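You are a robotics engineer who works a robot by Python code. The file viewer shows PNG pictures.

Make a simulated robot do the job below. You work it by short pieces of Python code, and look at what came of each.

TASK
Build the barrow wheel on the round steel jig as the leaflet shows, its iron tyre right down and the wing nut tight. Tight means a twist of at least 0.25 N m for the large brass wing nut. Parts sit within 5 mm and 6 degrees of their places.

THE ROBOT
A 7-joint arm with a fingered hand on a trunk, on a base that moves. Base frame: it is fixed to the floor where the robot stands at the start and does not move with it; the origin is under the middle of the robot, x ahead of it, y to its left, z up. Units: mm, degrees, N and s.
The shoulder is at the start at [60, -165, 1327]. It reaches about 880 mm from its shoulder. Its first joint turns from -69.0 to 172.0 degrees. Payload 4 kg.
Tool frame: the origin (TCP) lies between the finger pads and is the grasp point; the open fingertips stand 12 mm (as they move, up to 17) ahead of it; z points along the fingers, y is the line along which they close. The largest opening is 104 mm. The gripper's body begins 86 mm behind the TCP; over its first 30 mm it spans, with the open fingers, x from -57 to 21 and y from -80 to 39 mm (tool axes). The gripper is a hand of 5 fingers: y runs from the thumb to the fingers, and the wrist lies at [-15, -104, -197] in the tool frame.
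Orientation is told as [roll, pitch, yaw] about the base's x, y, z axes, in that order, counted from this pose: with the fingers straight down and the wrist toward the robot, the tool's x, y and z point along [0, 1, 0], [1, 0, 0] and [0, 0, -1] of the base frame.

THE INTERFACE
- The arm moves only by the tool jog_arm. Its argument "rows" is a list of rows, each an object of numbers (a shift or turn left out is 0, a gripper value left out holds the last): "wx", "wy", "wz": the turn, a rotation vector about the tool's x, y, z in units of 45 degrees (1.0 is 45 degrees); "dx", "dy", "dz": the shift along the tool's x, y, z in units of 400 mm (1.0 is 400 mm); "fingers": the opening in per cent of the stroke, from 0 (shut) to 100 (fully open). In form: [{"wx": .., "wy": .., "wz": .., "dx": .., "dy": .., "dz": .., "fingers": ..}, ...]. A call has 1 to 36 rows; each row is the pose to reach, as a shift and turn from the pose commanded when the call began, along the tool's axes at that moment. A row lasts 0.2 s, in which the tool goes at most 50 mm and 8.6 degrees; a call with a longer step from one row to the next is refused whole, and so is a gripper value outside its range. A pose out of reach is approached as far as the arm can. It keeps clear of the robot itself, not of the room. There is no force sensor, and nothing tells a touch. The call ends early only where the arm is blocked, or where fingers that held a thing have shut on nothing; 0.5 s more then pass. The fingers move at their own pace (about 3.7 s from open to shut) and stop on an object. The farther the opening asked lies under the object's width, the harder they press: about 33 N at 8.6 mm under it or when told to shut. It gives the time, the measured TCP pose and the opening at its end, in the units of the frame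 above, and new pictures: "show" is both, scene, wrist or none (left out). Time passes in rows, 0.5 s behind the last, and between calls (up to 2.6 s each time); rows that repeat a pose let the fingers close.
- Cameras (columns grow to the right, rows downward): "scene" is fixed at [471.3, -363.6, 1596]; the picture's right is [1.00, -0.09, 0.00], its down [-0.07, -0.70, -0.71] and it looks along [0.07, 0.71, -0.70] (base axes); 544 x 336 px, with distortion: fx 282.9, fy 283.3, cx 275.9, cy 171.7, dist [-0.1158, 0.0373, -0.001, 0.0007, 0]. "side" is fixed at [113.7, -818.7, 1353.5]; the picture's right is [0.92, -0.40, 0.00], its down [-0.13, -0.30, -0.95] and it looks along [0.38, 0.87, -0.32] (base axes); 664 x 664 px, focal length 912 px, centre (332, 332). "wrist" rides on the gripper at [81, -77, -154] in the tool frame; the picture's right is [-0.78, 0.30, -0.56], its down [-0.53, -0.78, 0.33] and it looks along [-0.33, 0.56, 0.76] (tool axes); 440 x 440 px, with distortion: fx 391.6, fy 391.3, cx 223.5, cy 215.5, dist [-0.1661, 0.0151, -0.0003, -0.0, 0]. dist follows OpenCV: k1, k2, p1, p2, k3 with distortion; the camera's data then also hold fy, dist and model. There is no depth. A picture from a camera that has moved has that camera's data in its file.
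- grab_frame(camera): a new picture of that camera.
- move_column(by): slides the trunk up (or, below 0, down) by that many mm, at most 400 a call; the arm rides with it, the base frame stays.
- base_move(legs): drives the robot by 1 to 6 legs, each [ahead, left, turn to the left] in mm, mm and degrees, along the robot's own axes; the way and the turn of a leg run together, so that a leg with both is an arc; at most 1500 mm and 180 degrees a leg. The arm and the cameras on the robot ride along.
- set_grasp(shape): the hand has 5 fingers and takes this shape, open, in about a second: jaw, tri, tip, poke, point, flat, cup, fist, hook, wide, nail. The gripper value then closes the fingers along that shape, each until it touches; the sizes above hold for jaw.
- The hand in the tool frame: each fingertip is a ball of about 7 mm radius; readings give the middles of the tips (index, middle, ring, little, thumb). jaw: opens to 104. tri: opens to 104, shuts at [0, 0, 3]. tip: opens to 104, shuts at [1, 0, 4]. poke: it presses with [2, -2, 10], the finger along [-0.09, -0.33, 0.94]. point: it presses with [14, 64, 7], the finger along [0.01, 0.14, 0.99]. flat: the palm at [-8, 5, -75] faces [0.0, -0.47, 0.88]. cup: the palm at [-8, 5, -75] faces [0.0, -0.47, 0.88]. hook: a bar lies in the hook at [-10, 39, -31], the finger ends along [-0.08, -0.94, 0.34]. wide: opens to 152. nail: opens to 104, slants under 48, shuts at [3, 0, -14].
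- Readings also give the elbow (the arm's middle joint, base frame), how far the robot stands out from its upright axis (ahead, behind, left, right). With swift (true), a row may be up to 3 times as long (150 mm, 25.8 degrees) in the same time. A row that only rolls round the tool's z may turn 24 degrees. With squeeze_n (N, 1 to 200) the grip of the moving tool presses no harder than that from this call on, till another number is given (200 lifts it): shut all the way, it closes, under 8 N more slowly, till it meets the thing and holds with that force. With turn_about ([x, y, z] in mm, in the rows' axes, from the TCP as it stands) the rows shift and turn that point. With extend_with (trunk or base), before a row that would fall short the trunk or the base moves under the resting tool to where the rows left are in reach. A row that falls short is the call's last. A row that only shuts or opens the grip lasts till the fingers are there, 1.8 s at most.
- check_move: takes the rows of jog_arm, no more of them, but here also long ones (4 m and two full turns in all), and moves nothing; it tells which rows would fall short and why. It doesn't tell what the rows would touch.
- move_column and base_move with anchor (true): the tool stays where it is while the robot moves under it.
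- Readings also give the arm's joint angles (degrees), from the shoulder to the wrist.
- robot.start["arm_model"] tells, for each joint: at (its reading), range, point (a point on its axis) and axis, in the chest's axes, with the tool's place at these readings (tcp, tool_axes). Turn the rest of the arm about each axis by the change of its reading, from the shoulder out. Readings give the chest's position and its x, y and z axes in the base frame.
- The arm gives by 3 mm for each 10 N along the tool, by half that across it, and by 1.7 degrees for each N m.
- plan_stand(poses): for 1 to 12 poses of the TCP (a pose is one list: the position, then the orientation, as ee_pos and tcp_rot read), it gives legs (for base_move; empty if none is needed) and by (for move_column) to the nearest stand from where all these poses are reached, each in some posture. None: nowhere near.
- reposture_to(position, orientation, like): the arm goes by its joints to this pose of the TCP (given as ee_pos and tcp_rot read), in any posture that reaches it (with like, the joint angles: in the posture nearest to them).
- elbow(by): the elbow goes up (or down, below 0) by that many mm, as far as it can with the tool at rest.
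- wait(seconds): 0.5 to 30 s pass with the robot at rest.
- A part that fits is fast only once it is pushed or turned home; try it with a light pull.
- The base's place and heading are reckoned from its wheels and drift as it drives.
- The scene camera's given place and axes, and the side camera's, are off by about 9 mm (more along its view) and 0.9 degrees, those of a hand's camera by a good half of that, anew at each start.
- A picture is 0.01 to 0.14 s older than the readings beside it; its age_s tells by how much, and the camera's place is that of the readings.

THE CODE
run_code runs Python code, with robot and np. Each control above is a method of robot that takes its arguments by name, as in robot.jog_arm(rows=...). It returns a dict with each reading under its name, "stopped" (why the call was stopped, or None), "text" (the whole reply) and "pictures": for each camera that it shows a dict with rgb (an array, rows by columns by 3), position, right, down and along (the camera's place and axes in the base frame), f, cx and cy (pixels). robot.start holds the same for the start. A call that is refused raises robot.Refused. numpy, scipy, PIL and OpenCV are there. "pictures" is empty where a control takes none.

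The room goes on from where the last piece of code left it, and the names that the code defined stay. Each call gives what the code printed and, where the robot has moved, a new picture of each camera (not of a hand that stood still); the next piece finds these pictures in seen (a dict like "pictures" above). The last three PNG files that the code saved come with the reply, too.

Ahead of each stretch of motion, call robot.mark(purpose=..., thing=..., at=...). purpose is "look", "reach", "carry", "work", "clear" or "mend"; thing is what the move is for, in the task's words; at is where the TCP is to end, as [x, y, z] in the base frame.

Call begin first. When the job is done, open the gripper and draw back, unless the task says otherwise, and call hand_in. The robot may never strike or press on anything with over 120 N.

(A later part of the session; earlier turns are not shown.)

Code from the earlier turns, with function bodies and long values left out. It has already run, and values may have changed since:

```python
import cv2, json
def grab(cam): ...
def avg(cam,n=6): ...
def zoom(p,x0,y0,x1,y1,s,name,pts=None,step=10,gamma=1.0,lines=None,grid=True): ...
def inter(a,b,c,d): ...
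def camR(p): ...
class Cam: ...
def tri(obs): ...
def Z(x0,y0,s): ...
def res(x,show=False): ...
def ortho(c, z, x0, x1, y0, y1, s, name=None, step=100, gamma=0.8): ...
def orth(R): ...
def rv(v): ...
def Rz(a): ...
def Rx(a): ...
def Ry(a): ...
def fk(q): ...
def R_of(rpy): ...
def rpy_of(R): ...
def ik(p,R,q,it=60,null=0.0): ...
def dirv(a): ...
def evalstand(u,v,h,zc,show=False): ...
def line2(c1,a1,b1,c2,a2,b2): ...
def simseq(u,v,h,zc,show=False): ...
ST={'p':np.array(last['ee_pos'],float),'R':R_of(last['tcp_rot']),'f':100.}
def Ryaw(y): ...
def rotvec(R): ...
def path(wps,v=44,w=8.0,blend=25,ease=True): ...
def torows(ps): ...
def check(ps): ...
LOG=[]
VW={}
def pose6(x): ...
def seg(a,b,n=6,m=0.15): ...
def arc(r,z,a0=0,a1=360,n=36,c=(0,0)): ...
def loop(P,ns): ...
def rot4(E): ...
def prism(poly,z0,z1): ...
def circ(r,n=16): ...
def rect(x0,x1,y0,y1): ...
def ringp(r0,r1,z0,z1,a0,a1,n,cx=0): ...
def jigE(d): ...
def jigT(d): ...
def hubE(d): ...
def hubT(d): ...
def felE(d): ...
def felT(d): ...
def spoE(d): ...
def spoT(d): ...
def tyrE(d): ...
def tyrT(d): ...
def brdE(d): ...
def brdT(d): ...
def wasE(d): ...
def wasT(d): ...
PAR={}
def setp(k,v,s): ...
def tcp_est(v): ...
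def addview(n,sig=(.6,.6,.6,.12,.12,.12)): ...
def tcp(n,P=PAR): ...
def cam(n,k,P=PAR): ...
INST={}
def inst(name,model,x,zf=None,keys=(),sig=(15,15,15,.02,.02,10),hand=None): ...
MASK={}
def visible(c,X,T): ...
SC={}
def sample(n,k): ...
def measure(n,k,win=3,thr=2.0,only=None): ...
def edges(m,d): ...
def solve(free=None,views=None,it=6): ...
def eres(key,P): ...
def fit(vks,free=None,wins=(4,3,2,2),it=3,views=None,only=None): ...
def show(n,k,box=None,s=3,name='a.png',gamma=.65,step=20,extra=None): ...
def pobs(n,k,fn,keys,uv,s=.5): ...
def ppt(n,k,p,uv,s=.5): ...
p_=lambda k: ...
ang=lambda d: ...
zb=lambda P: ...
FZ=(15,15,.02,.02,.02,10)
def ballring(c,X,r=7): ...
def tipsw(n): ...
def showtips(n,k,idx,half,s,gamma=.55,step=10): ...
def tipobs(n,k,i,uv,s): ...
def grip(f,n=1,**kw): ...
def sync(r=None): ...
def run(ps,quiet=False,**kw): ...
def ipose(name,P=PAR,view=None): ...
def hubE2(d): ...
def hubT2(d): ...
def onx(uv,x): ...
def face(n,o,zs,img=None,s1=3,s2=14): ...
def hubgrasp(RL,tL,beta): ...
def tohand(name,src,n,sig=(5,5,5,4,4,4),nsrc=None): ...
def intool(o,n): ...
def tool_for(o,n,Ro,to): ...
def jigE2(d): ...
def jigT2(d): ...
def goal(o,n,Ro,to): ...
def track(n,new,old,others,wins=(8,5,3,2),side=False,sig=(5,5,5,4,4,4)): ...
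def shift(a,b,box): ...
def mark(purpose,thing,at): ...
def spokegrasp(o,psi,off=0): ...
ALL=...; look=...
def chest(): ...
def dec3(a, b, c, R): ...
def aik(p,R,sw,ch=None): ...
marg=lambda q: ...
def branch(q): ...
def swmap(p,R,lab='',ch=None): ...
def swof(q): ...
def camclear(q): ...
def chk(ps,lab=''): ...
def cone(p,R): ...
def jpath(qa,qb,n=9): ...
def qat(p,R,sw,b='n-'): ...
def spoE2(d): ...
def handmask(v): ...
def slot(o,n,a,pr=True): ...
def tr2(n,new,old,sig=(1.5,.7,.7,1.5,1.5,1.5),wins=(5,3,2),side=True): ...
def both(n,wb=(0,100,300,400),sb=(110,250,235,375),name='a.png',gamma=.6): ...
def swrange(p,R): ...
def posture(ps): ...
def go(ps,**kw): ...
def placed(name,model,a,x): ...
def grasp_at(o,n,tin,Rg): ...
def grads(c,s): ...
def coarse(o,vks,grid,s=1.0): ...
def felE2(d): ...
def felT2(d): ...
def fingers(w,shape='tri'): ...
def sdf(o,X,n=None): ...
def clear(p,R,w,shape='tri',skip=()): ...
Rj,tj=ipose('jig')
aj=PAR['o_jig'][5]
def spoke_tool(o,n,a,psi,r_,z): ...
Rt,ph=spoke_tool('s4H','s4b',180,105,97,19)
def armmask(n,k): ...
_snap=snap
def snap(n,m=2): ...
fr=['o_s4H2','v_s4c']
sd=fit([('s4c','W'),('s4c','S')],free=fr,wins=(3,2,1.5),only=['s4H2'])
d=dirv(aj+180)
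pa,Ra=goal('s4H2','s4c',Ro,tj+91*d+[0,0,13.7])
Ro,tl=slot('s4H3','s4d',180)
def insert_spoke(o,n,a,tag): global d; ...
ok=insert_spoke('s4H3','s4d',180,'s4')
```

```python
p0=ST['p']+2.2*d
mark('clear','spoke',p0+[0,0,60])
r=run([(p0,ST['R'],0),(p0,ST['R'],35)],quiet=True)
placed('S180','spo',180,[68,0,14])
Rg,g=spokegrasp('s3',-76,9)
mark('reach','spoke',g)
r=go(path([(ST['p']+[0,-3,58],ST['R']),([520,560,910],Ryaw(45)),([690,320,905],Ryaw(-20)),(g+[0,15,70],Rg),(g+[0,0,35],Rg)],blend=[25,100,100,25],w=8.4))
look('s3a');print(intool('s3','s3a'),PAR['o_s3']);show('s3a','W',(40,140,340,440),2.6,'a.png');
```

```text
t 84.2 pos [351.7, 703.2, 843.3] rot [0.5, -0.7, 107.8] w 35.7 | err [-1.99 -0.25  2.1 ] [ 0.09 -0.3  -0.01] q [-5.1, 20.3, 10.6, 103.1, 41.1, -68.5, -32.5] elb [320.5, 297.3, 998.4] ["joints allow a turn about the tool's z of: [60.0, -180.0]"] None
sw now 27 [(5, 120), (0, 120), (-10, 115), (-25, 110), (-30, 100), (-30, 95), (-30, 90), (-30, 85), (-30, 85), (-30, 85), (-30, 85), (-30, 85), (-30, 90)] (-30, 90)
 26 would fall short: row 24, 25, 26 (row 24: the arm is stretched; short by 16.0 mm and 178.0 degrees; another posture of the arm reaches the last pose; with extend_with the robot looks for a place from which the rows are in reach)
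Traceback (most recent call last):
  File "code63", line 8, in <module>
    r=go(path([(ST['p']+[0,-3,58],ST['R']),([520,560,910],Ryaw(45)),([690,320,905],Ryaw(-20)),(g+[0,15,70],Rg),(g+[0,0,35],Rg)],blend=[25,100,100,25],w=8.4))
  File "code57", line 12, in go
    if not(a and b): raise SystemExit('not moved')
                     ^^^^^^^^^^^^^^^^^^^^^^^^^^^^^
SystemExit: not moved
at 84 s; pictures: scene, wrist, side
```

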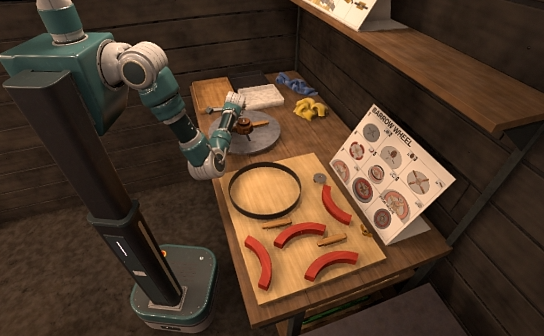

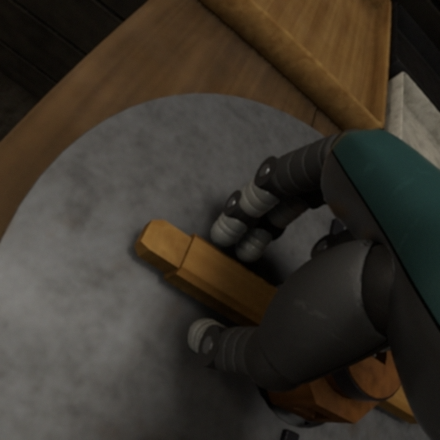

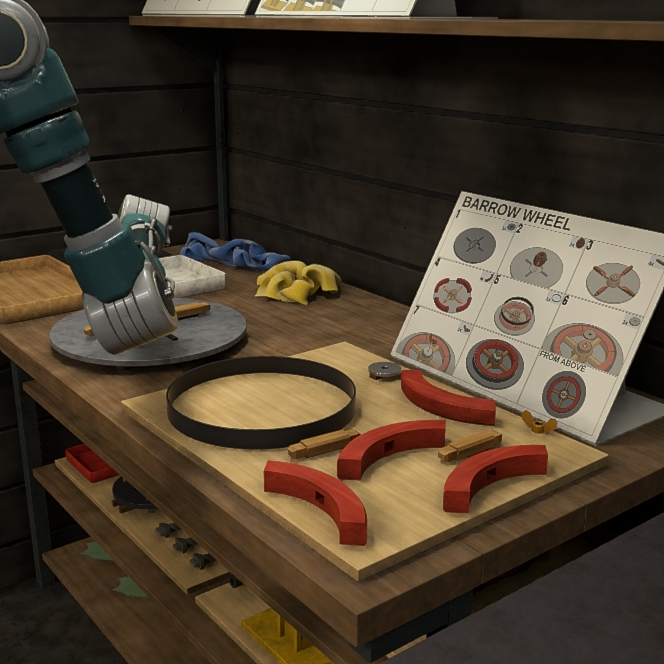

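```python
def torows(ps):
    rows=[];wp=np.zeros(3)
    for p,R,f in ps:
        d=ST['R'].T@(p-ST['p'])/400;w=rotvec(ST['R'].T@R);n=np.linalg.norm(w)
        if n>1e-6:
            w=min([w*(1+360*k/n) for k in(-2,-1,0,1)],key=lambda a:np.linalg.norm(a-wp))
        wp=w;w=w/45
        rows.append(dict(dx=float(d[0]),dy=float(d[1]),dz=float(d[2]),wx=float(w[0]),wy=float(w[1]),wz=float(w[2]),fingers=float(f)))
    return rows
r=go(path([(ST['p']+[0,-3,58],ST['R']),([520,560,910],Ryaw(45)),([690,320,905],Ryaw(-20)),(g+[0,15,70],Rg),(g+[0,0,35],Rg)],blend=[25,100,100,25],w=8.4))
look('s3a');print(intool('s3','s3a'),PAR['o_s3']);show('s3a','W',(40,140,340,440),2.6,'a.png');
```

```text
sw now 27 [(5, 120), (0, 120), (-10, 115), (-25, 110), (-30, 100), (-30, 95), (-30, 90), (-30, 85), (-30, 85), (-30, 85), (-30, 85), (-30, 85), (-30, 90)] (-30, 90)
 26 every row is in reach
t 90.6 pos [720.6, 109.3, 864.3] rot [0.0, 0.3, -75.9] w 35.8 | err [1.74 1.43 1.69] [0.29 0.07 0.05] q [-15.9, 26.5, 86.4, 74.2, -17.6, -88.2, 72.2] elb [358.8, 221.8, 1033.1] ["joints allow a turn about the tool's z of: [60.0, -150.0]"] None
 tips [[7.8, 25.4, 4.6], [-7.4, 26.1, 3.8], [-25.0, -6.2, -56.7], [-36.4, -8.0, -62.2], [0.3, -27.7, 2.7]]
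view [-0.1   0.07  0.34 -0.02 -0.04  0.05] tcp-cmd [1.54 1.04 2.05] M [-3.15  1.31  4.37 -0.58  0.5   0.02]
(array([[ 1.,  0.,  0.],
       [ 0., -1., -0.],
       [ 0.,  0., -1.]]), array([-10.84,   0.93,  40.72])) [710.07 105.56  -0.01  -0.    -0.    14.04]
at 91 s; pictures: scene, wrist, side, a.png
```

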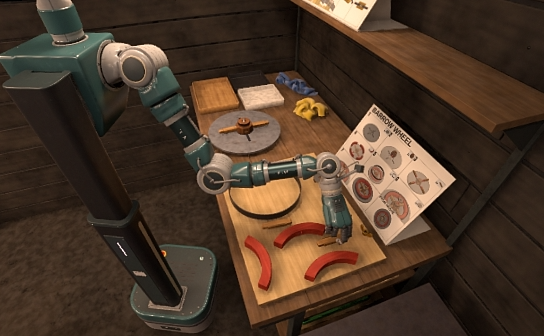

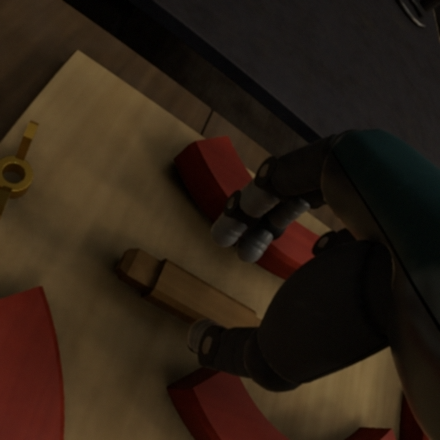

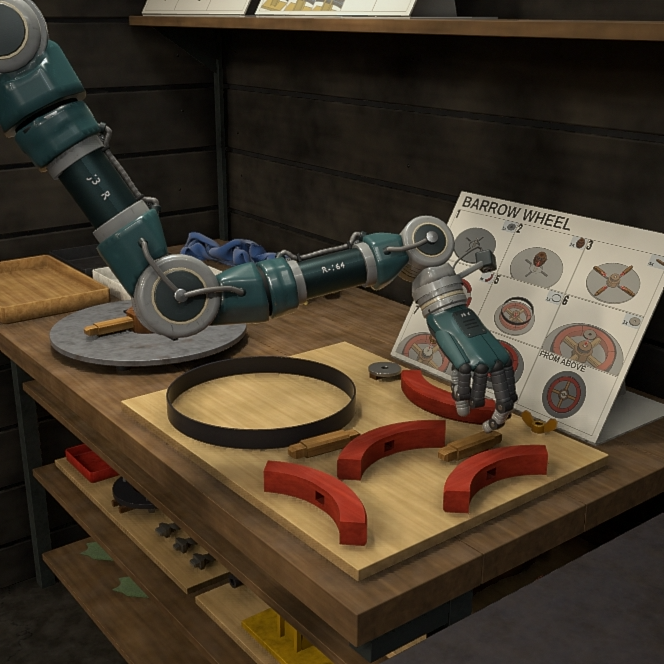

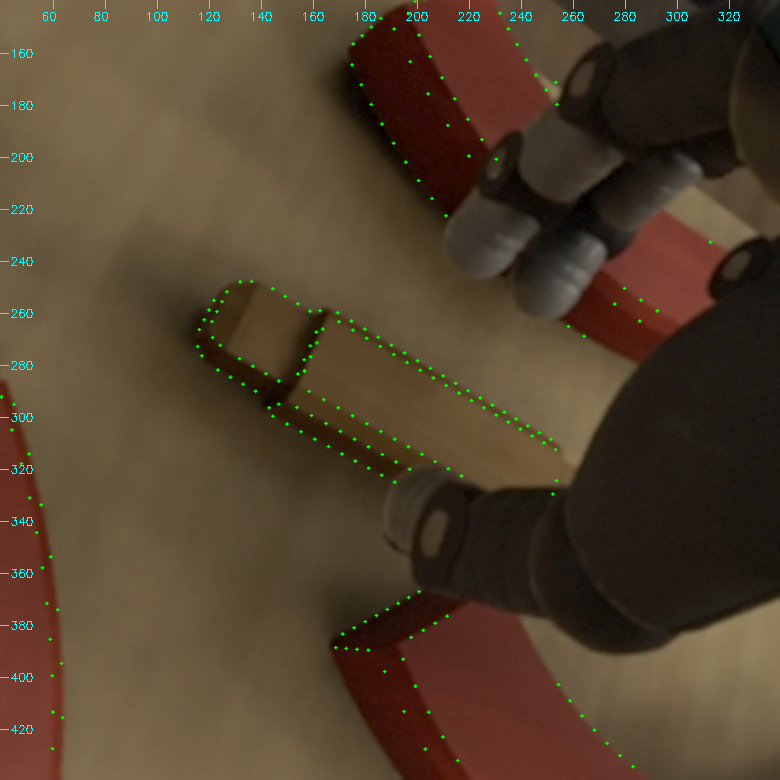

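```python
def tr2(n,new,old,sig=(1.5,.7,.7,1.5,1.5,1.5),wins=(5,3,2),side=True,grid=None):
    v=snap(n);tohand(new,old,n,sig);SC[n,'W']=SC[n,'S']=SC[n,'C']=[new]+list(ALL);fr=['o_'+new,'v_'+n]
    if grid: coarse(new,[(n,'W')],grid);wins=(3,2)
    sd=fit([(n,'W')],free=fr,wins=wins)
    if side: sd=fit([(n,'W'),(n,'S')],free=fr,wins=(2,1.5),only=[new])
    print('in tool',intool(new,n)[1],'turned',PAR['o_'+new][3:],'sd',sd['o_'+new],'view',PAR['v_'+n],'tcp-cmd',tcp(n)[1]-v['cp'])
Rg,_=spokegrasp('s3',-76);print(clear(ipose('s3')[1]-Rg@[-9,-.6,4],Rg,37));g,Rg=grasp_at('s3','s3a',[-9,-.6,4.0],Rg);print(g-ST['p'])
r=run(path([(g+[0,0,20],Rg,35,18),(g,Rg,35,12)],blend=6)+[(g,Rg,0)],squeeze_n=15)
ALL.remove('s3');GS={0:np.arange(-3,3.1,.5),5:np.arange(-6,6.1,1.)}
tr2('s3b','s3H','s3',sig=(1,1,.5,1,1,1.5),grid=GS);print(ipose('s3H',PAR,'s3b')[1])
im=show('s3b','W',(90,180,300,390),3,'b.png',gamma=.5)
if 14<r['gripper_width']<21:
    Rt,ph=spoke_tool('s3H','s3b',90,15,97,19);print(ph,rpy_of(Rt))
    mark('carry','spoke',ph-29*dirv(aj+90)-[0,0,5])
    r=go(path([(ST['p']+[0,0,15],ST['R'],0,12),(ST['p']+[-3,10,70],ST['R']),([620,450,915],Ryaw(-15)),(ph+[20,0,72],Rt),(ph,Rt,0,20)],blend=[5,25,100,25]))
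    tr2('s3c','s3H2','s3H',sig=(1,1,1,1.2,1.5,2));Ro,tl=slot('s3H2','s3c',90);both('s3c',(90,120,410,440),(60,250,185,375))
```

```text
{'F2': 6.1, 'F3b': 7.9, 's3': 6.4}
[ -1.14  -1.54 -36.31]
t 93.0 pos [718.7, 106.9, 829.3] rot [0.0, 0.3, -75.9] w 15.7 | err [0.99 0.57 3.01] [0.56 0.12 0.07] q [-15.0, 25.8, 85.6, 69.0, -18.4, -82.8, 74.7] elb [353.9, 229.2, 1027.1] ["joints allow a turn about the tool's z of: [60.0, -150.0]"] None
 tips [[9.9, 14.1, 4.4], [-8.8, 15.1, 3.8], [-25.2, -7.0, -61.3], [-36.1, -8.0, -67.1], [-0.5, -17.1, 3.1]]
in tool [-8.99 -0.07  4.93] turned [-0.19  0.76  0.42] sd [0.18 0.18 0.23 0.38 0.6  0.22] view [ 0.1   0.97 -0.64  0.01  0.03  0.07] tcp-cmd [0.84 1.6  2.56]
[709.81 105.84 823.93]
[395.35 825.61 849.18] [ 0.17 -0.5  14.76]
sw now 20 [(-30, 100), (-30, 85), (-30, 85), (-30, 85), (-30, 90), (-30, 95), (-30, 110), (-30, 120), (-30, 120), (-30, 120), (-30, 120), (-30, 120), (-30, 120)] (-30, 120)
 25 every row is in reach
t 99.1 pos [396.4, 825.1, 853.3] rot [0.5, -0.7, 14.8] w 15.4 | err [ 1.05 -0.51  4.12] [ 0.37 -0.11  0.05] q [23.1, 11.9, -10.1, 78.2, -21.3, -87.8, 72.6] elb [288.6, 460.4, 1016.7] ["joints allow a turn about the tool's z of: [80.0, -170.0]"] None
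 tips [[9.9, 14.1, 4.4], [-8.8, 15.1, 3.8], [-25.0, -5.4, -65.8], [-37.1, -6.4, -70.8], [-0.5, -17.1, 3.1]]
in tool [-8.71 -0.75  4.3 ] turned [0.48 0.99 0.22] sd [0.32 0.21 0.56 0.64 0.57 0.4 ] view [-0.03  0.68 -0.49  0.11 -0.07 -0.04] tcp-cmd [-0.14  0.11  3.38]
slot pos [97.46  0.77 22.95] tip [45.46  0.58 22.22] rot [ 0.77 -0.81  0.22]
at 99 s; pictures: scene, wrist, side, b.png, a.png
```

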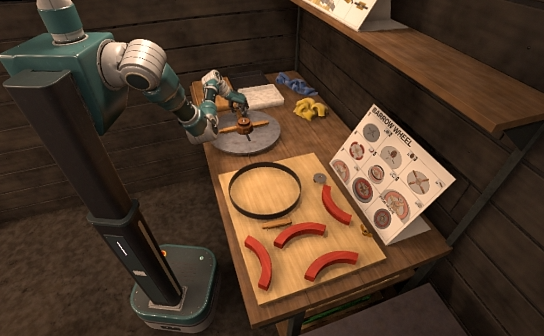

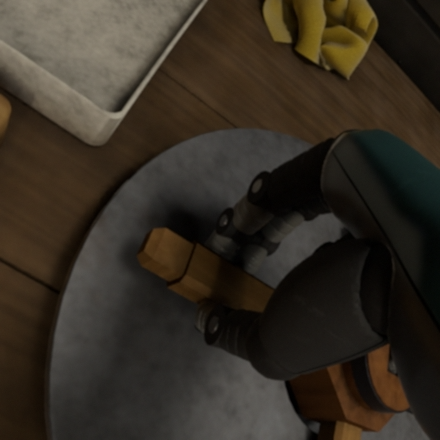

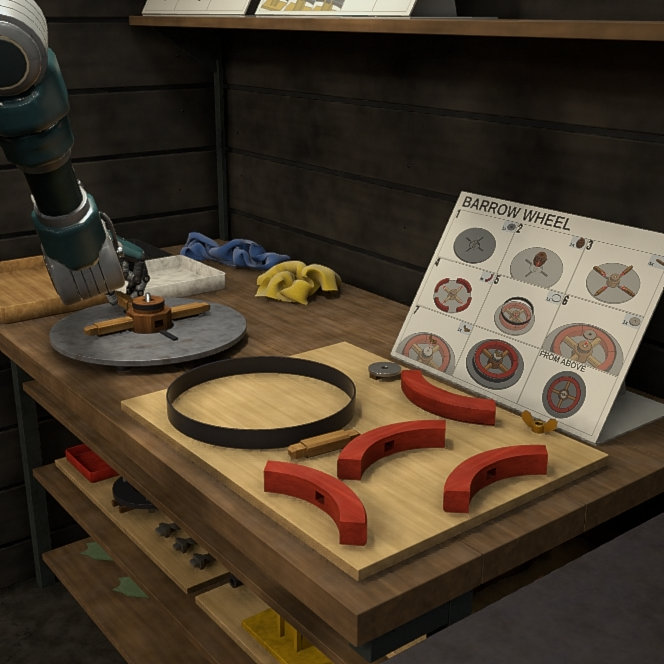

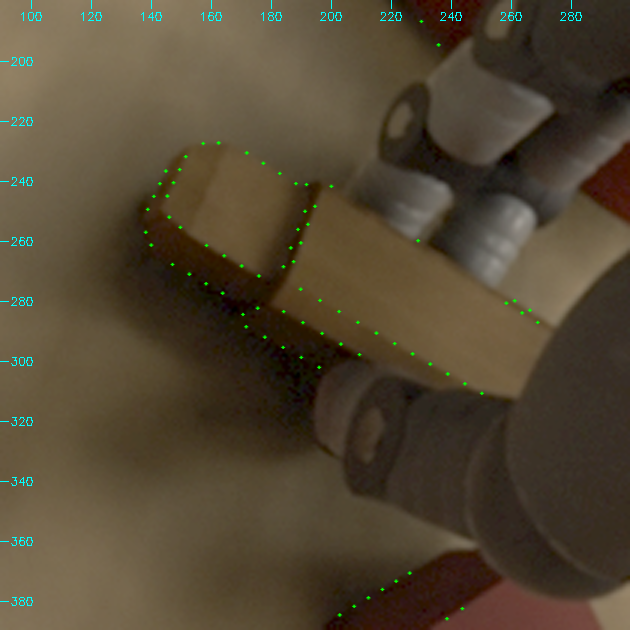

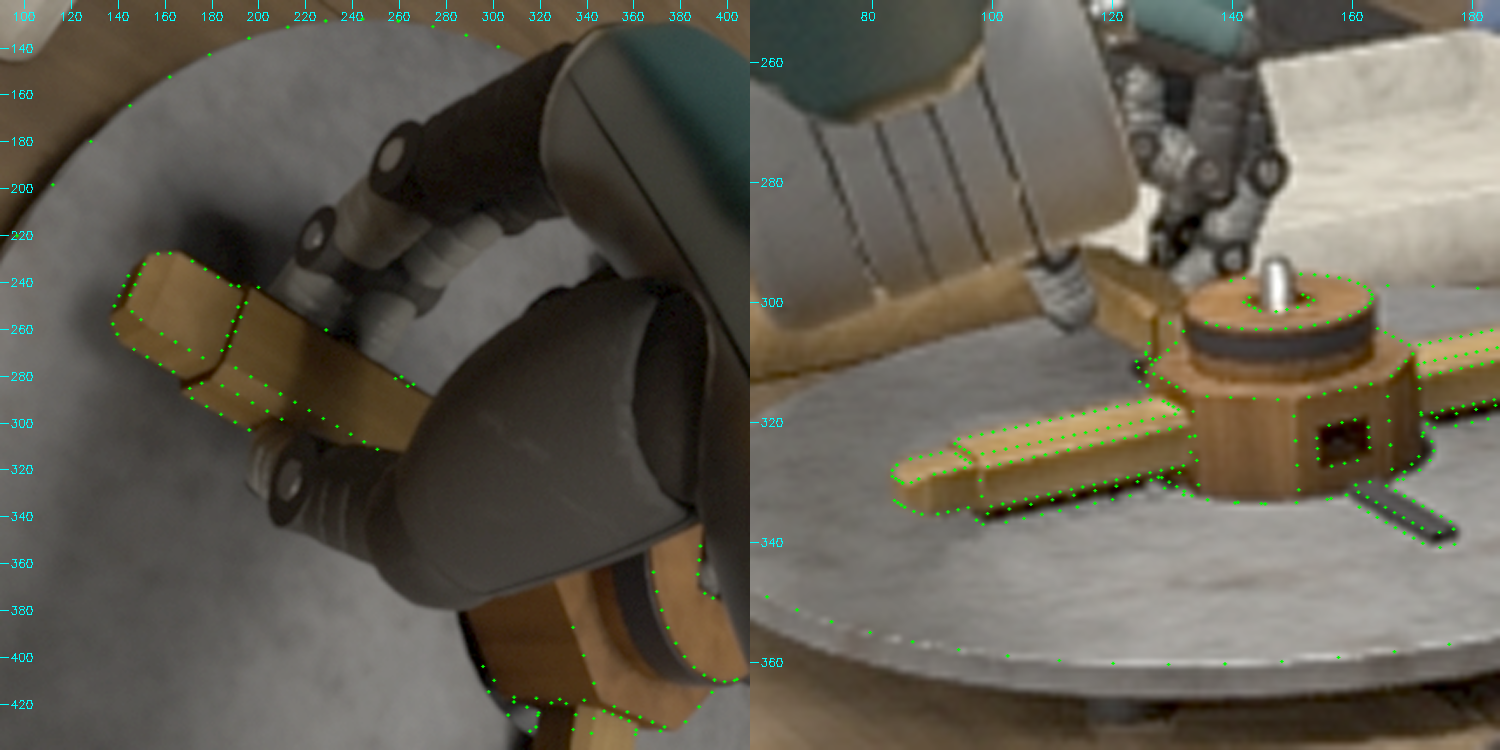

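```python
def resync(n,k=6):
    D=rv(np.mean([rotvec(R_of(r['tcp_rot'])@R.T) for p,R,r in LOG[-k:]],0));ST['R']=D@ST['R'];ST['p']=tcp(n)[1].copy();VW[n]['cp'],VW[n]['cR']=ST['p'].copy(),ST['R'].copy();print('resync',rotvec(D))
resync('s3c')
def seat_spoke(tag,a):
    d=dirv(aj+a);Ro,tl=slot(tag+'H2',tag+'c',a,False);pa,Ra=goal(tag+'H2',tag+'c',Ro,tj+91*d+[0,0,13.8])
    run(path([(pa+2*d,Ra,0,6),(pa,Ra,0,4)],blend=2),quiet=True)
    tr2(tag+'d',tag+'H3',tag+'H2');Ro,tl=slot(tag+'H3',tag+'d',a)
    return abs(tl[1])<2 and abs(tl[2]-14)<2 and insert_spoke(tag+'H3',tag+'d',a,tag)
ok=seat_spoke('s3',90);print(ok);both(list(VW)[-1],(90,120,410,440),(60,250,185,375))
```

```text
resync [ 0.23 -0.14  0.02]
t 99.9 pos [397.1, 820.2, 844.3] rot [-0.4, -1.4, 14.9] w 15.3 | err [-0.5   0.46  1.  ] [0.02 0.08 0.32] q [22.3, 11.9, -10.5, 77.7, -22.1, -87.2, 73.1] elb [286.1, 456.5, 1013.2] ["joints allow a turn about the tool's z of: [80.0, -170.0]"] None
in tool [-8.23 -0.83  4.  ] turned [-0.24 -0.05 -0.52] sd [0.28 0.21 0.47 0.68 0.55 0.41] view [-0.68  0.04 -0.35  0.07 -0.06 -0.1 ] tcp-cmd [-1.58  0.47  0.77]
slot pos [92.34  1.46 14.87] tip [40.34  1.73 15.07] rot [ 0.01  0.22 -0.3 ]
t 101.1 pos [402.8, 808.4, 843.4] rot [-0.2, -1.3, 14.8] w 15.3 | err [0.6  0.21 0.94] [-0.03  0.18 -0.07] q [20.3, 12.7, -9.7, 80.2, -21.7, -87.4, 72.7] elb [287.0, 447.6, 1012.8] ["joints allow a turn about the tool's z of: [90.0, -180.0]"] None
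in tool [-7.92 -1.03  3.64] turned [-0.11  0.27 -0.84] sd [0.31 0.21 0.54 0.74 0.54 0.43] view [-0.83  0.8   0.38  0.05 -0.1  -0.07] tcp-cmd [-1.07  0.6   1.26]
slot pos [80.3  -0.26 14.86] tip [28.31  0.84 15.05] rot [ 0.25  0.21 -1.22]
t 102.0 pos [406.4, 794.9, 844.4] rot [-0.2, -1.3, 14.8] w 15.3 | err [0.39 0.7  1.94] [-0.03  0.18 -0.07] q [18.3, 13.5, -9.0, 82.9, -21.2, -87.8, 72.2] elb [292.8, 433.3, 1007.2] ["joints allow a turn about the tool's z of: [100.0, -190.0]"] None
in tool [-7.58 -1.2   3.33] turned [-0.18 -0.05 -0.31] sd [0.31 0.2  0.54 0.73 0.54 0.43] view [-0.89  1.06 -0.85  0.07 -0.12  0.01] tcp-cmd [-0.83  2.49  1.16]
slot pos [67.9  -0.83 15.05] tip [15.92  0.47 15.38] rot [ 0.21  0.36 -1.43]
True
at 102 s; pictures: scene, wrist, side, a.png
```

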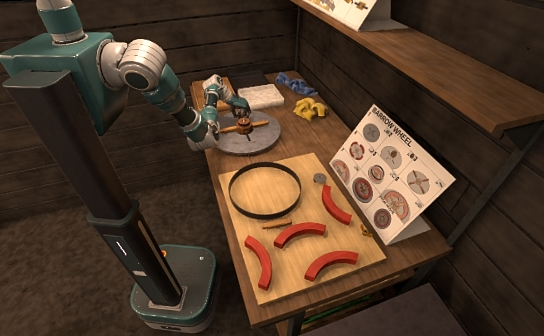

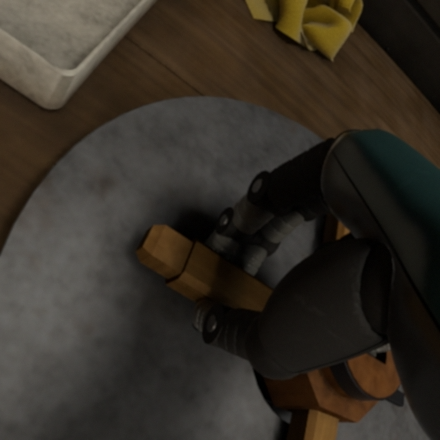

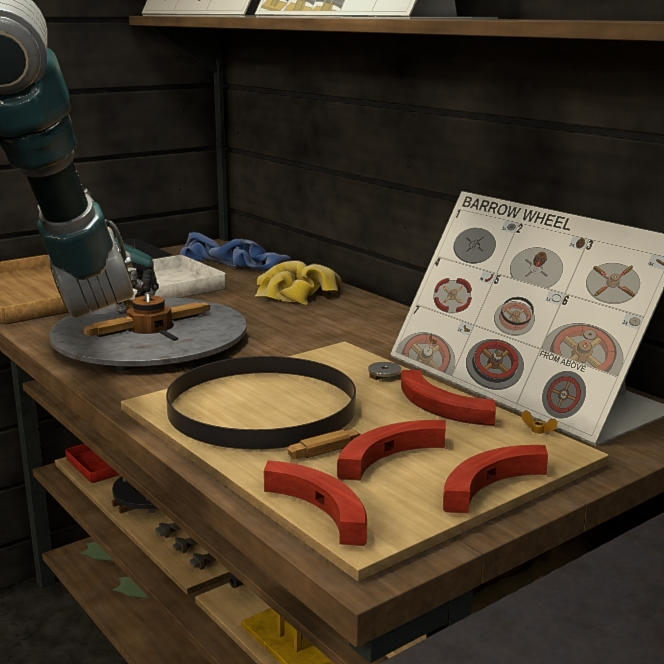

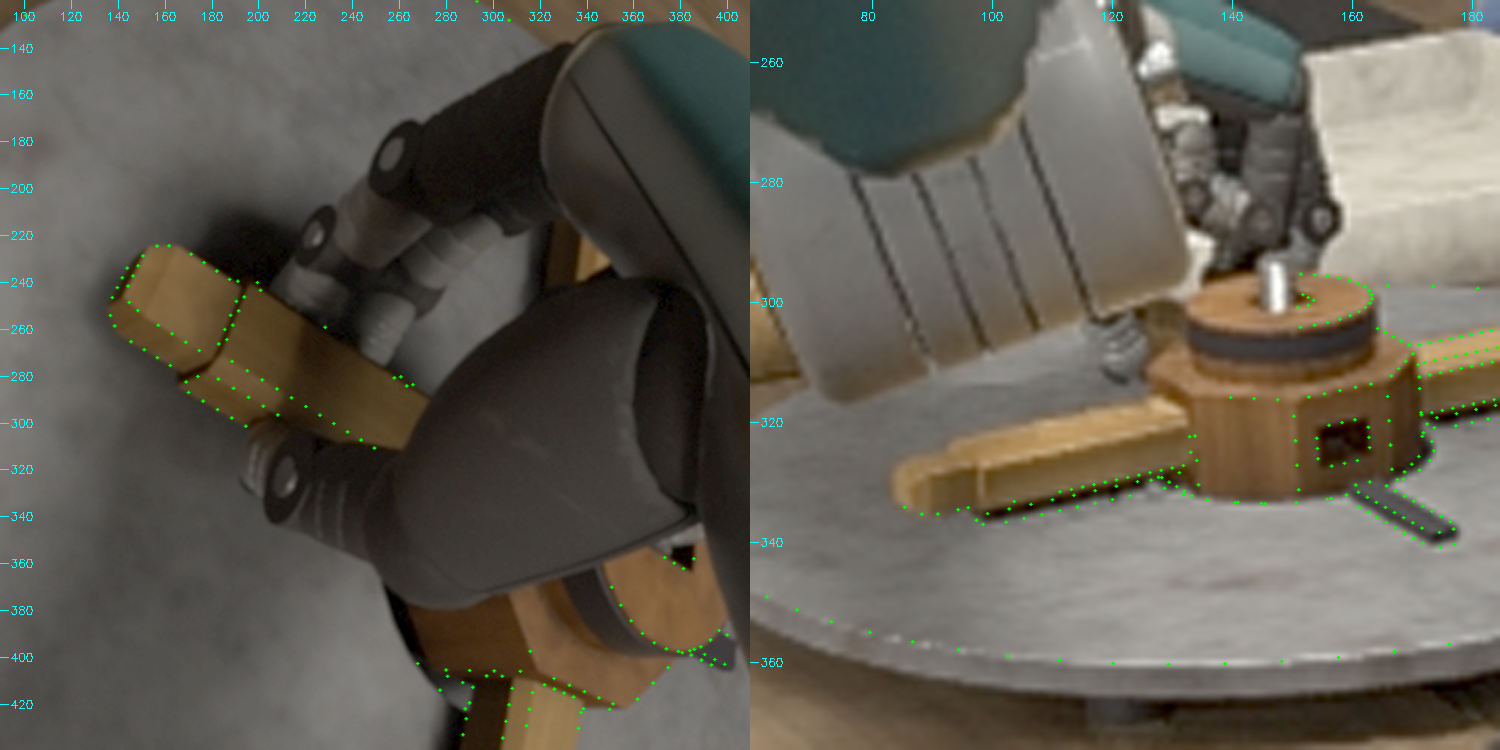

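```python
R2_,t2=ipose('s2');ax=R2_[:,0];ay=R2_[:,1];print(t2,ang(ax))
for al_ in (-25,-32,-40,-48):
    for ac in (-10,-13,-16):
        Rg,g=spokegrasp('s2',-81,0);print(al_,ac,clear(g+al_*ax+ac*ay,Rg,35,skip=['s2']))
Rg,g=spokegrasp('s2',-81,0);w_=48;land=t2+[0,0,9+4+4]-Rg@[0,w_/2+7.5,0]-3*ax
drag=-30*ax-13*ay
print([clear(land+drag*t,Rg,w_,skip=['s2']) for t in (0,.5,1)])
```

```text
[537.45 179.94 823.94] 9.327444455618277
-25 -10 {'F2': 5.7, 'tyr': -4.0}
-25 -13 {'F2': 3.3, 'tyr': -1.6}
-25 -16 {'F2': 1.0, 'tyr': 1.0}
-32 -10 {'F2': 10.1, 'tyr': -3.2}
-32 -13 {'F2': 7.8, 'tyr': -0.7}
-32 -16 {'F2': 5.6, 'tyr': 2.0}
-40 -10 {'tyr': -1.8}
-40 -13 {'F2': 13.2, 'tyr': 0.8}
-40 -16 {'F2': 11.0, 'tyr': 3.5}
-48 -10 {'tyr': 0.1}
-48 -13 {'F1': 13.9, 'tyr': 2.7}
-48 -16 {'F1': 12.2, 'tyr': 5.4}
[{}, {}, {'tyr': 7.3}]
at 102 s; pictures: none, as the robot has not moved
```

```python
p0=ST['p']+2.0*d
mark('clear','spoke',p0+[0,0,70])
r=run([(p0,ST['R'],0),(p0,ST['R'],35)],quiet=True)
placed('S90','spo',90,[68,0,14])
w_=56;land=t2+[0,0,9+4+4]-Rg@[0,w_/2+7.5,0];drag=-36*ax-18*ay
print([clear(land+drag*t,Rg,w_,skip=['s2']) for t in (0,.5,1)])
mark('reach','spoke',land)
r=go(path([(ST['p']+[5,0,75],ST['R'],53),([560,560,915],Ryaw(-10)),([610,340,895],Ryaw(-60)),(land+[0,0,55],Rg),(land+[0,0,22],Rg)],blend=[25,100,60,20],w=8.4))
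look('s2a');print(intool('s2','s2a'),PAR['o_s2']);show('s2a','W',(40,140,340,440),2.6,'a.png');
```

```text
t 103.9 pos [406.1, 796.4, 841.1] rot [-0.5, -1.4, 14.8] w 34.6 | err [ 0.62  0.27 -1.36] [-0.29  0.01 -0.08] q [18.3, 13.3, -9.1, 82.5, -21.4, -87.7, 72.3] elb [292.0, 432.3, 1009.5] ["joints allow a turn about the tool's z of: [100.0, -190.0]"] None
[{}, {}, {'tyr': 9.5}]
sw now 18 [(-30, 120), (-30, 120), (-30, 120), (-30, 120), (-30, 115), (-30, 105), (-30, 100), (-30, 90), (-30, 85), (-30, 85)] (-30, 85)
 19 every row is in reach
t 108.2 pos [529.5, 215.2, 861.7] rot [0.2, 0.1, -80.6] w 52.9 | err [-2.2   0.23 -1.24] [ 0.13 -0.18  0.07] q [-24.2, 1.0, 64.8, 114.7, -15.2, -110.2, 94.5] elb [207.0, 187.8, 1004.1] ["joints allow a turn about the tool's z of: [160.0, -300.0]"] None
 tips [[9.2, 33.0, 4.8], [-9.0, 35.2, 4.0], [-25.1, -6.5, -56.1], [-36.2, -8.4, -62.2], [0.1, -36.4, 3.0]]
view [-0.04  0.13  0.72  0.08 -0.    0.03] tcp-cmd [-1.63  0.97 -0.53] M [-3.22  1.61  4.35 -0.57  0.48  0.04]
(array([[ 1.,  0.,  0.],
       [ 0., -1., -0.],
       [ 0.,  0., -1.]]), array([ 1.2 , 36.96, 38.45])) [537.36 179.83  -0.01  -0.    -0.     9.38]
at 108 s; pictures: scene, wrist, side, a.png
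```

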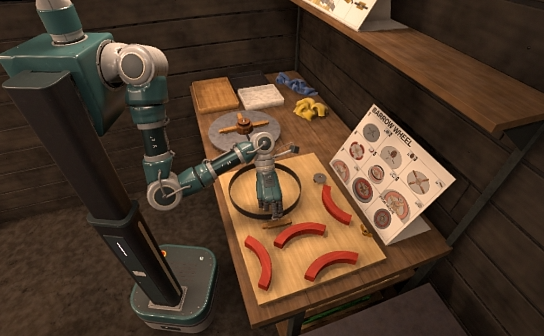

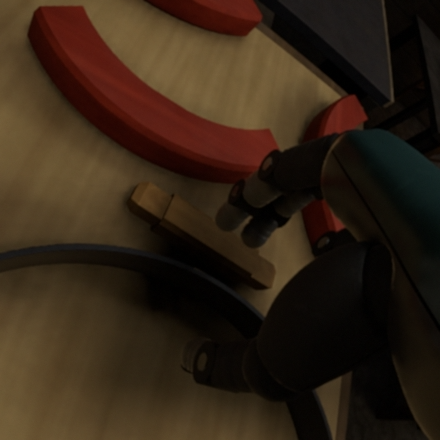

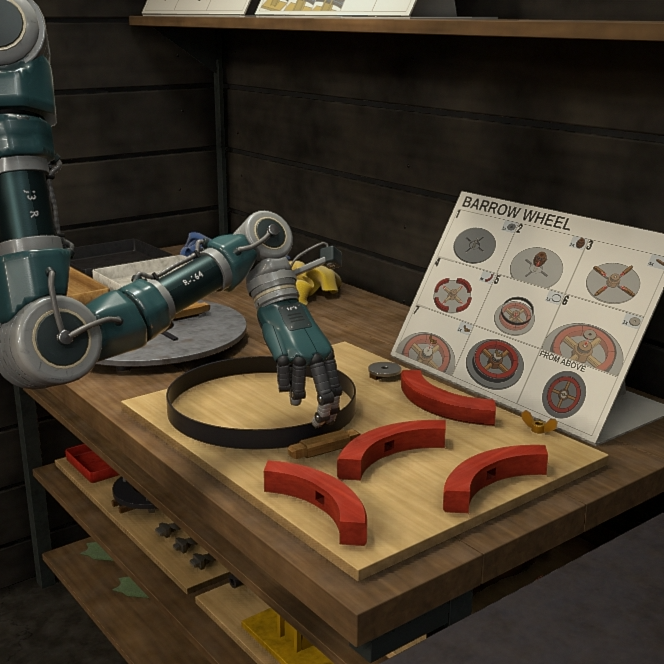

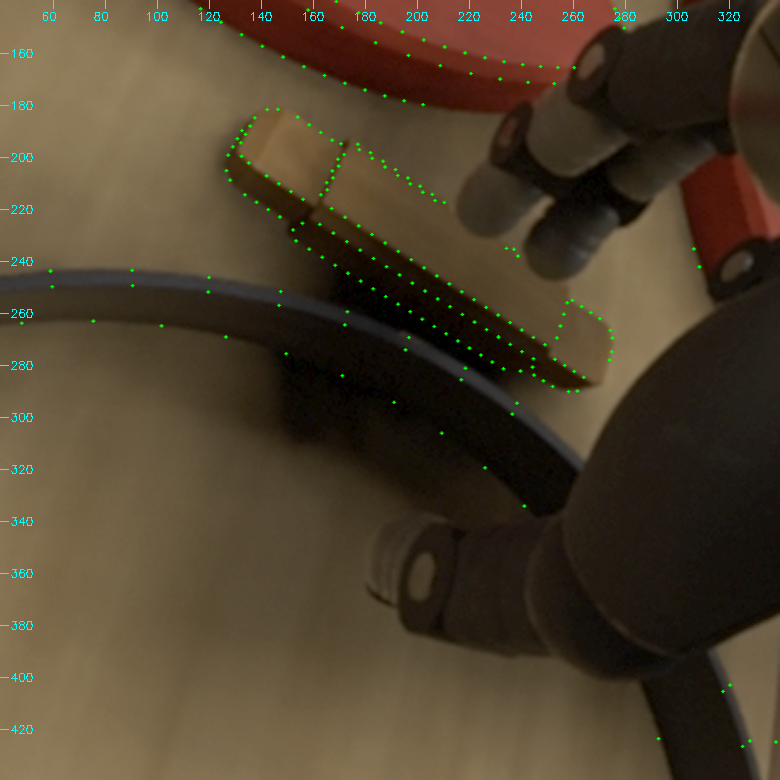

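```python
land,Rl=grasp_at('s2','s2a',[0,36.3,17],Rg)
mark('work','spoke',land+drag)
r=go(path([(land,Rl,53,12),(land+drag,Rl,53,9)],blend=1))
v=snap('s2b');inst('s2m','spo',PAR['o_s2']+np.r_[drag,0,0,0],INST['s2']['zf'],['o_brd'],FZ);ALL[ALL.index('s2')]='s2m'
for k in 'SCW': SC['s2b',k]=list(ALL)
coarse('s2m',[('s2b','W'),('s2b','S')],{0:np.arange(-3,8,1.),1:np.arange(-3,8,1.),5:np.arange(-6,6.1,1.5)})
fit([('s2b','W')],free=['o_s2m','v_s2b'],wins=(3,2));print(PAR['o_s2m']-PAR['o_s2'],drag,intool('s2m','s2b')[1],tcp('s2b')[1]-ST['p'])
both('s2b',(60,120,320,380),(240,380,365,505))
```

```text
sw now 30 [(-30, 90), (-30, 90), (-30, 90), (-30, 90), (-30, 90), (-30, 90), (-30, 85)] (-30, 85)
 7 every row is in reach
t 110.7 pos [498.5, 191.6, 839.2] rot [-0.1, -0.3, -80.6] w 55.8 | err [-1.68  0.32 -2.05] [-0.07 -0.06  0.15] q [-31.4, -3.1, 61.4, 115.5, -10.9, -105.5, 100.7] elb [179.5, 154.4, 1021.3] ["joints allow a turn about the tool's z of: [150.0, -100.0]"] None
 tips [[7.9, 34.6, 4.3], [-8.0, 35.4, 3.6], [-25.1, -6.5, -56.1], [-36.2, -8.4, -62.2], [0.1, -36.4, 3.0]]
[-26.87 -27.48  -0.    -0.    -0.     5.84] [-32.61 -23.6   -0.  ] [ 4.23 40.03 15.75] [-0.39 -0.03 -1.89]
at 111 s; pictures: scene, wrist, side, a.png
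```

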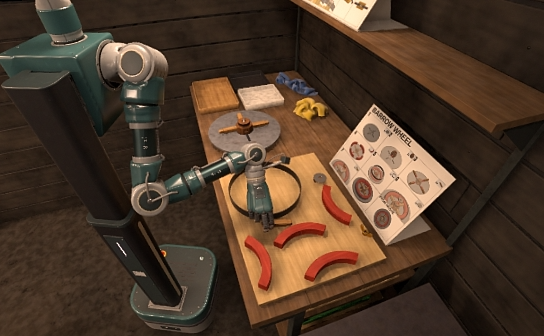

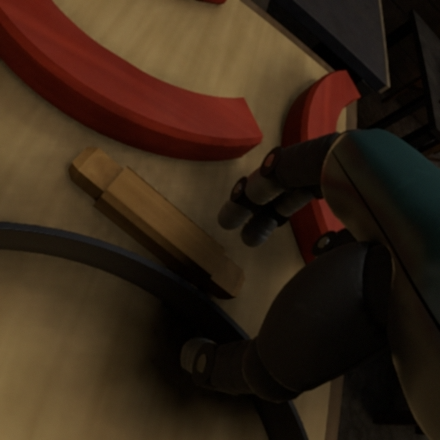

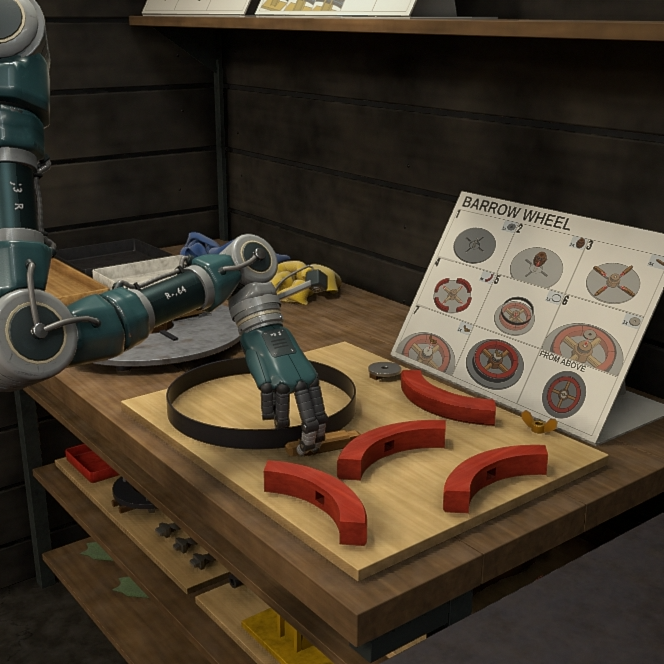

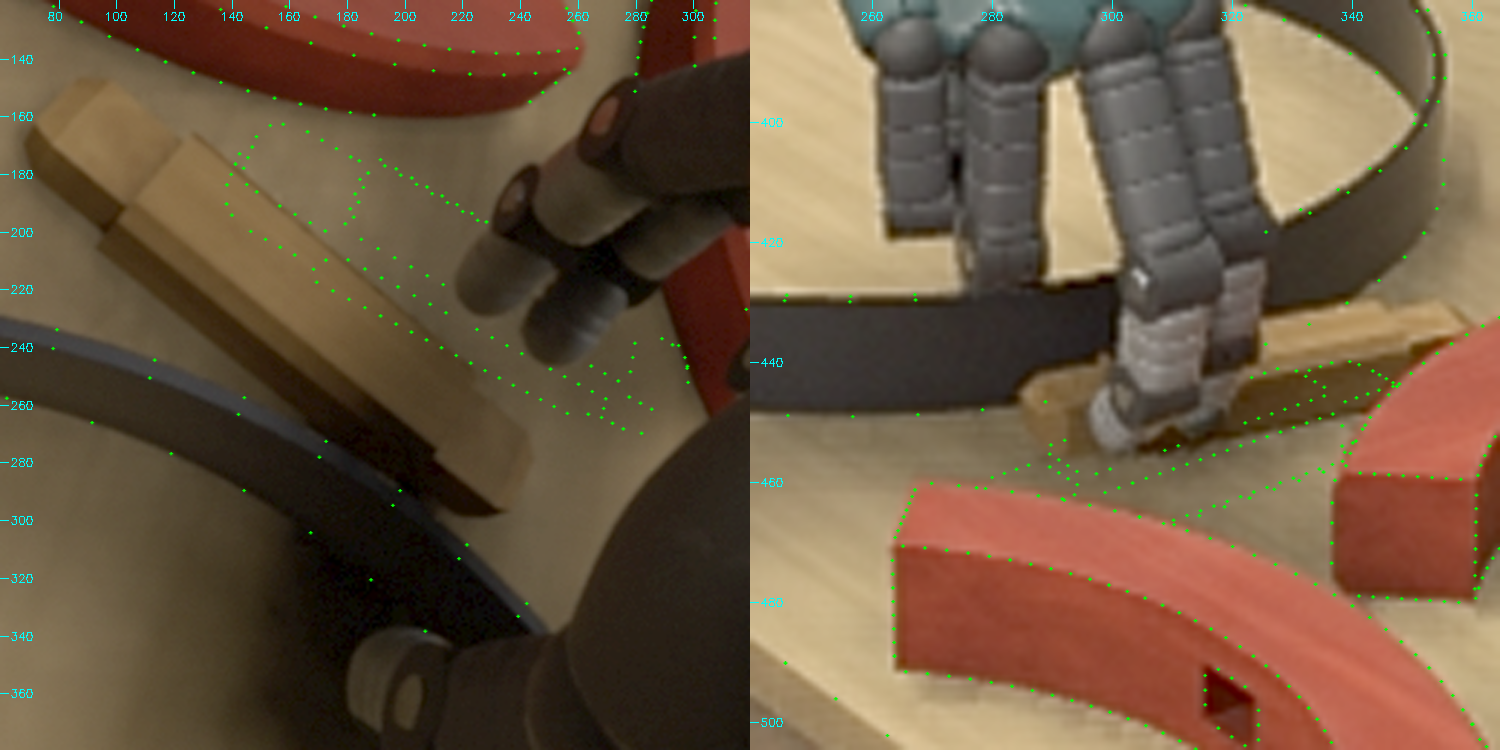

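```python
inst('s2m','spo',PAR['o_s2'],INST['s2']['zf'],['o_brd'],FZ)
coarse('s2m',[('s2b','W'),('s2b','S')],{0:np.arange(-6,4,1.),1:np.arange(-4,6,1.),5:np.arange(-12,1,1.)})
fit([('s2b','W')],free=['o_s2m','v_s2b'],wins=(3,2));print(PAR['o_s2m']-PAR['o_s2'],tcp('s2b')[1]-ST['p'])
show('s2b','W',(60,120,320,380),2.5,'a.png')
ty=ipose('tyr')[1];n_=dirv(-108);Rl=ST['R']
pa=ty+n_*(134+7+5)+[0,0,17]-Rl@[8.5,35,4];pb=pa-n_*(5+2+21);print(pa,pb,clear(pa,Rl,56))
old=PAR['o_tyr'].copy();PAR['o_tyr'][:3]-=n_*21
for off in (-4,-8,-12):
    Rg,g=spokegrasp('s2m',-85,off);print(off,clear(g,Rg,35))
print(clear(pb,Rl,56));PAR['o_tyr']=old
ps=path([(ST['p']+[-8,0,7],Rl),(pa+[0,0,10],Rl),(pa,Rl,None,12),(pb,Rl,None,8)],v=25,blend=4)
print([clear(p,R,56) for p,R,f in ps[:6]]);posture(ps);chk(ps)
```

```text
[ 0.18  2.46 -0.   -0.   -0.   -8.09] [-0.37  0.04 -1.77]
[445.46 233.16 835.82] [454.12 259.79 835.82] {'tyr': 5.3}
-4 {'F2': 5.9, 's2m': 6.0, 'tyr': -0.1}
-8 {'F2': 8.4, 's2m': 6.0, 'tyr': -0.5}
-12 {'F2': 11.0, 's2m': 6.0, 'tyr': -0.8}
{'tyr': -1.7}
[{'s2m': 7.7, 'tyr': 12.1}, {'s2m': 6.4}, {'tyr': 9.6}, {'tyr': 5.3}, {'tyr': -0.4}, {'tyr': -7.9}]
sw now 39 [(-30, 85), (-30, 85), (-30, 90), (5, 90), (5, 90), (0, 95), (0, 95), (-5, 95)] (-5, 95)
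 8 every row is in reach
at 111 s; pictures: scene, wrist, side, a.png
```

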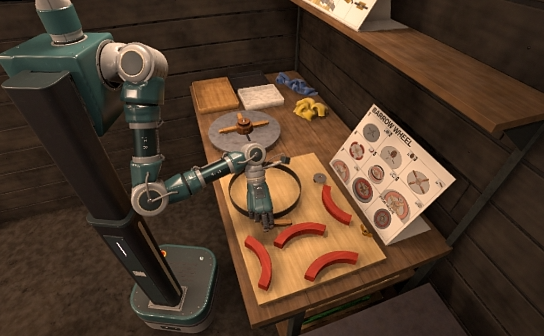

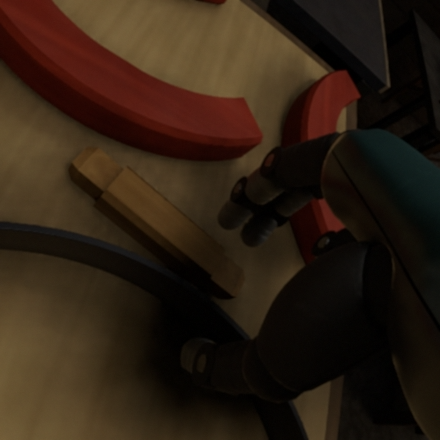

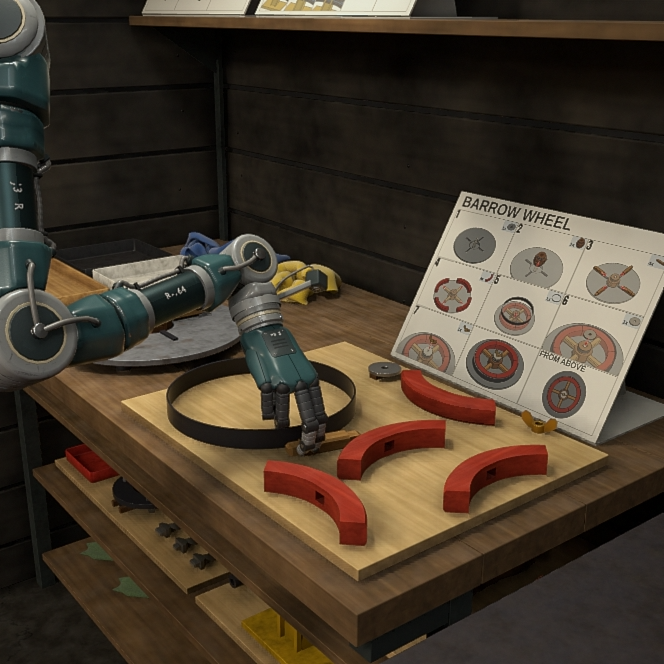

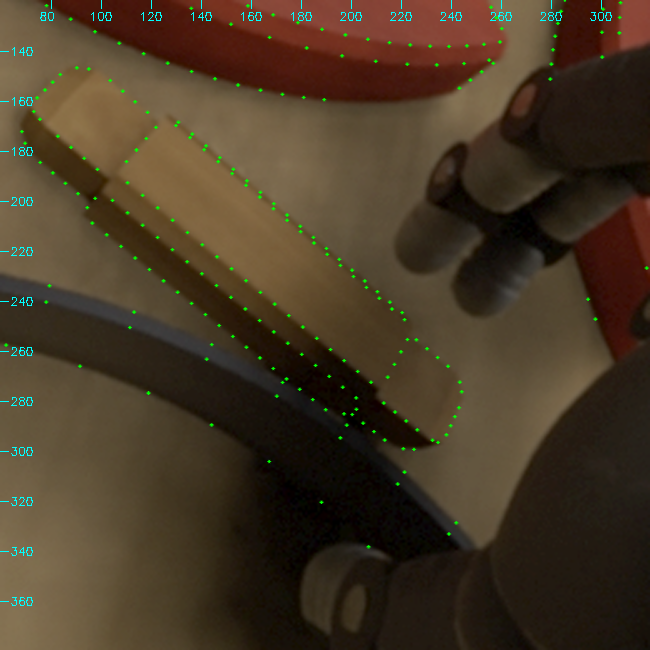

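```python
pb=pa-n_*(5+2+28);Rg,g=spokegrasp('s2m',-85,-5)
mark('mend','spoke',pb)
ps=path([(ST['p']+[-8,0,7],Rl),(pa+[0,0,10],Rl),(pa,Rl,None,12),(pb,Rl,None,8),(pb+n_*5+[0,0,30],Rl),(g+[0,0,38],Rg,35)],v=25,blend=[4,4,4,0,10])
r=go(ps)
v=snap('s2c0');inst('tyr2','tyr',PAR['o_tyr']-np.r_[n_*28,0,0,0],zb,['o_brd'],(15,15,.02,.02,.02,.01));ALL[ALL.index('tyr')]='tyr2'
for k in 'SCW': SC['s2c0',k]=list(ALL)
coarse('tyr2',[('s2c0','W'),('s2c0','S')],{0:np.arange(-10,10,1.),1:np.arange(-10,6,1.)})
fit([('s2c0','W'),('s2c0','S')],free=['o_s2m','o_tyr2','v_s2c0'],wins=(3,2));print(PAR['o_tyr2']-PAR['o_tyr'],intool('s2m','s2c0')[1]);Rg,g=spokegrasp('s2m',-85,-5);print(clear(g,Rg,36))
both('s2c0',(40,140,340,440),(150,330,380,500))
```

```text
sw now 39 [(-30, 85), (-30, 85), (-30, 90), (5, 90), (5, 90), (0, 95), (0, 95), (-5, 95), (-10, 95), (-10, 90), (-30, 85), (-30, 85), (-30, 85), (-30, 85), (-30, 85)] (-30, 85)
 15 every row is in reach
t 114.4 pos [529.4, 181.2, 862.7] rot [-0.1, 0.1, -88.6] w 36.4 | err [-3.14 -0.98 -2.83] [0.1  0.1  0.11] q [-28.3, 3.2, 67.0, 111.9, -9.3, -112.6, 101.6] elb [216.7, 165.7, 1017.1] ["joints allow a turn about the tool's z of: [150.0, -300.0]"] None
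 tips [[9.1, 24.7, 3.5], [-9.1, 24.4, 3.8], [-24.7, -7.7, -54.2], [-36.2, -8.4, -62.2], [-0.1, -26.4, 4.5]]
[10.13 27.73  0.   -0.    0.   -0.  ] [ 7.12  0.32 38.98]
{'F2': 6.2, 's2m': 6.5, 'tyr2': 6.2}
at 114 s; pictures: scene, wrist, side, a.png
```

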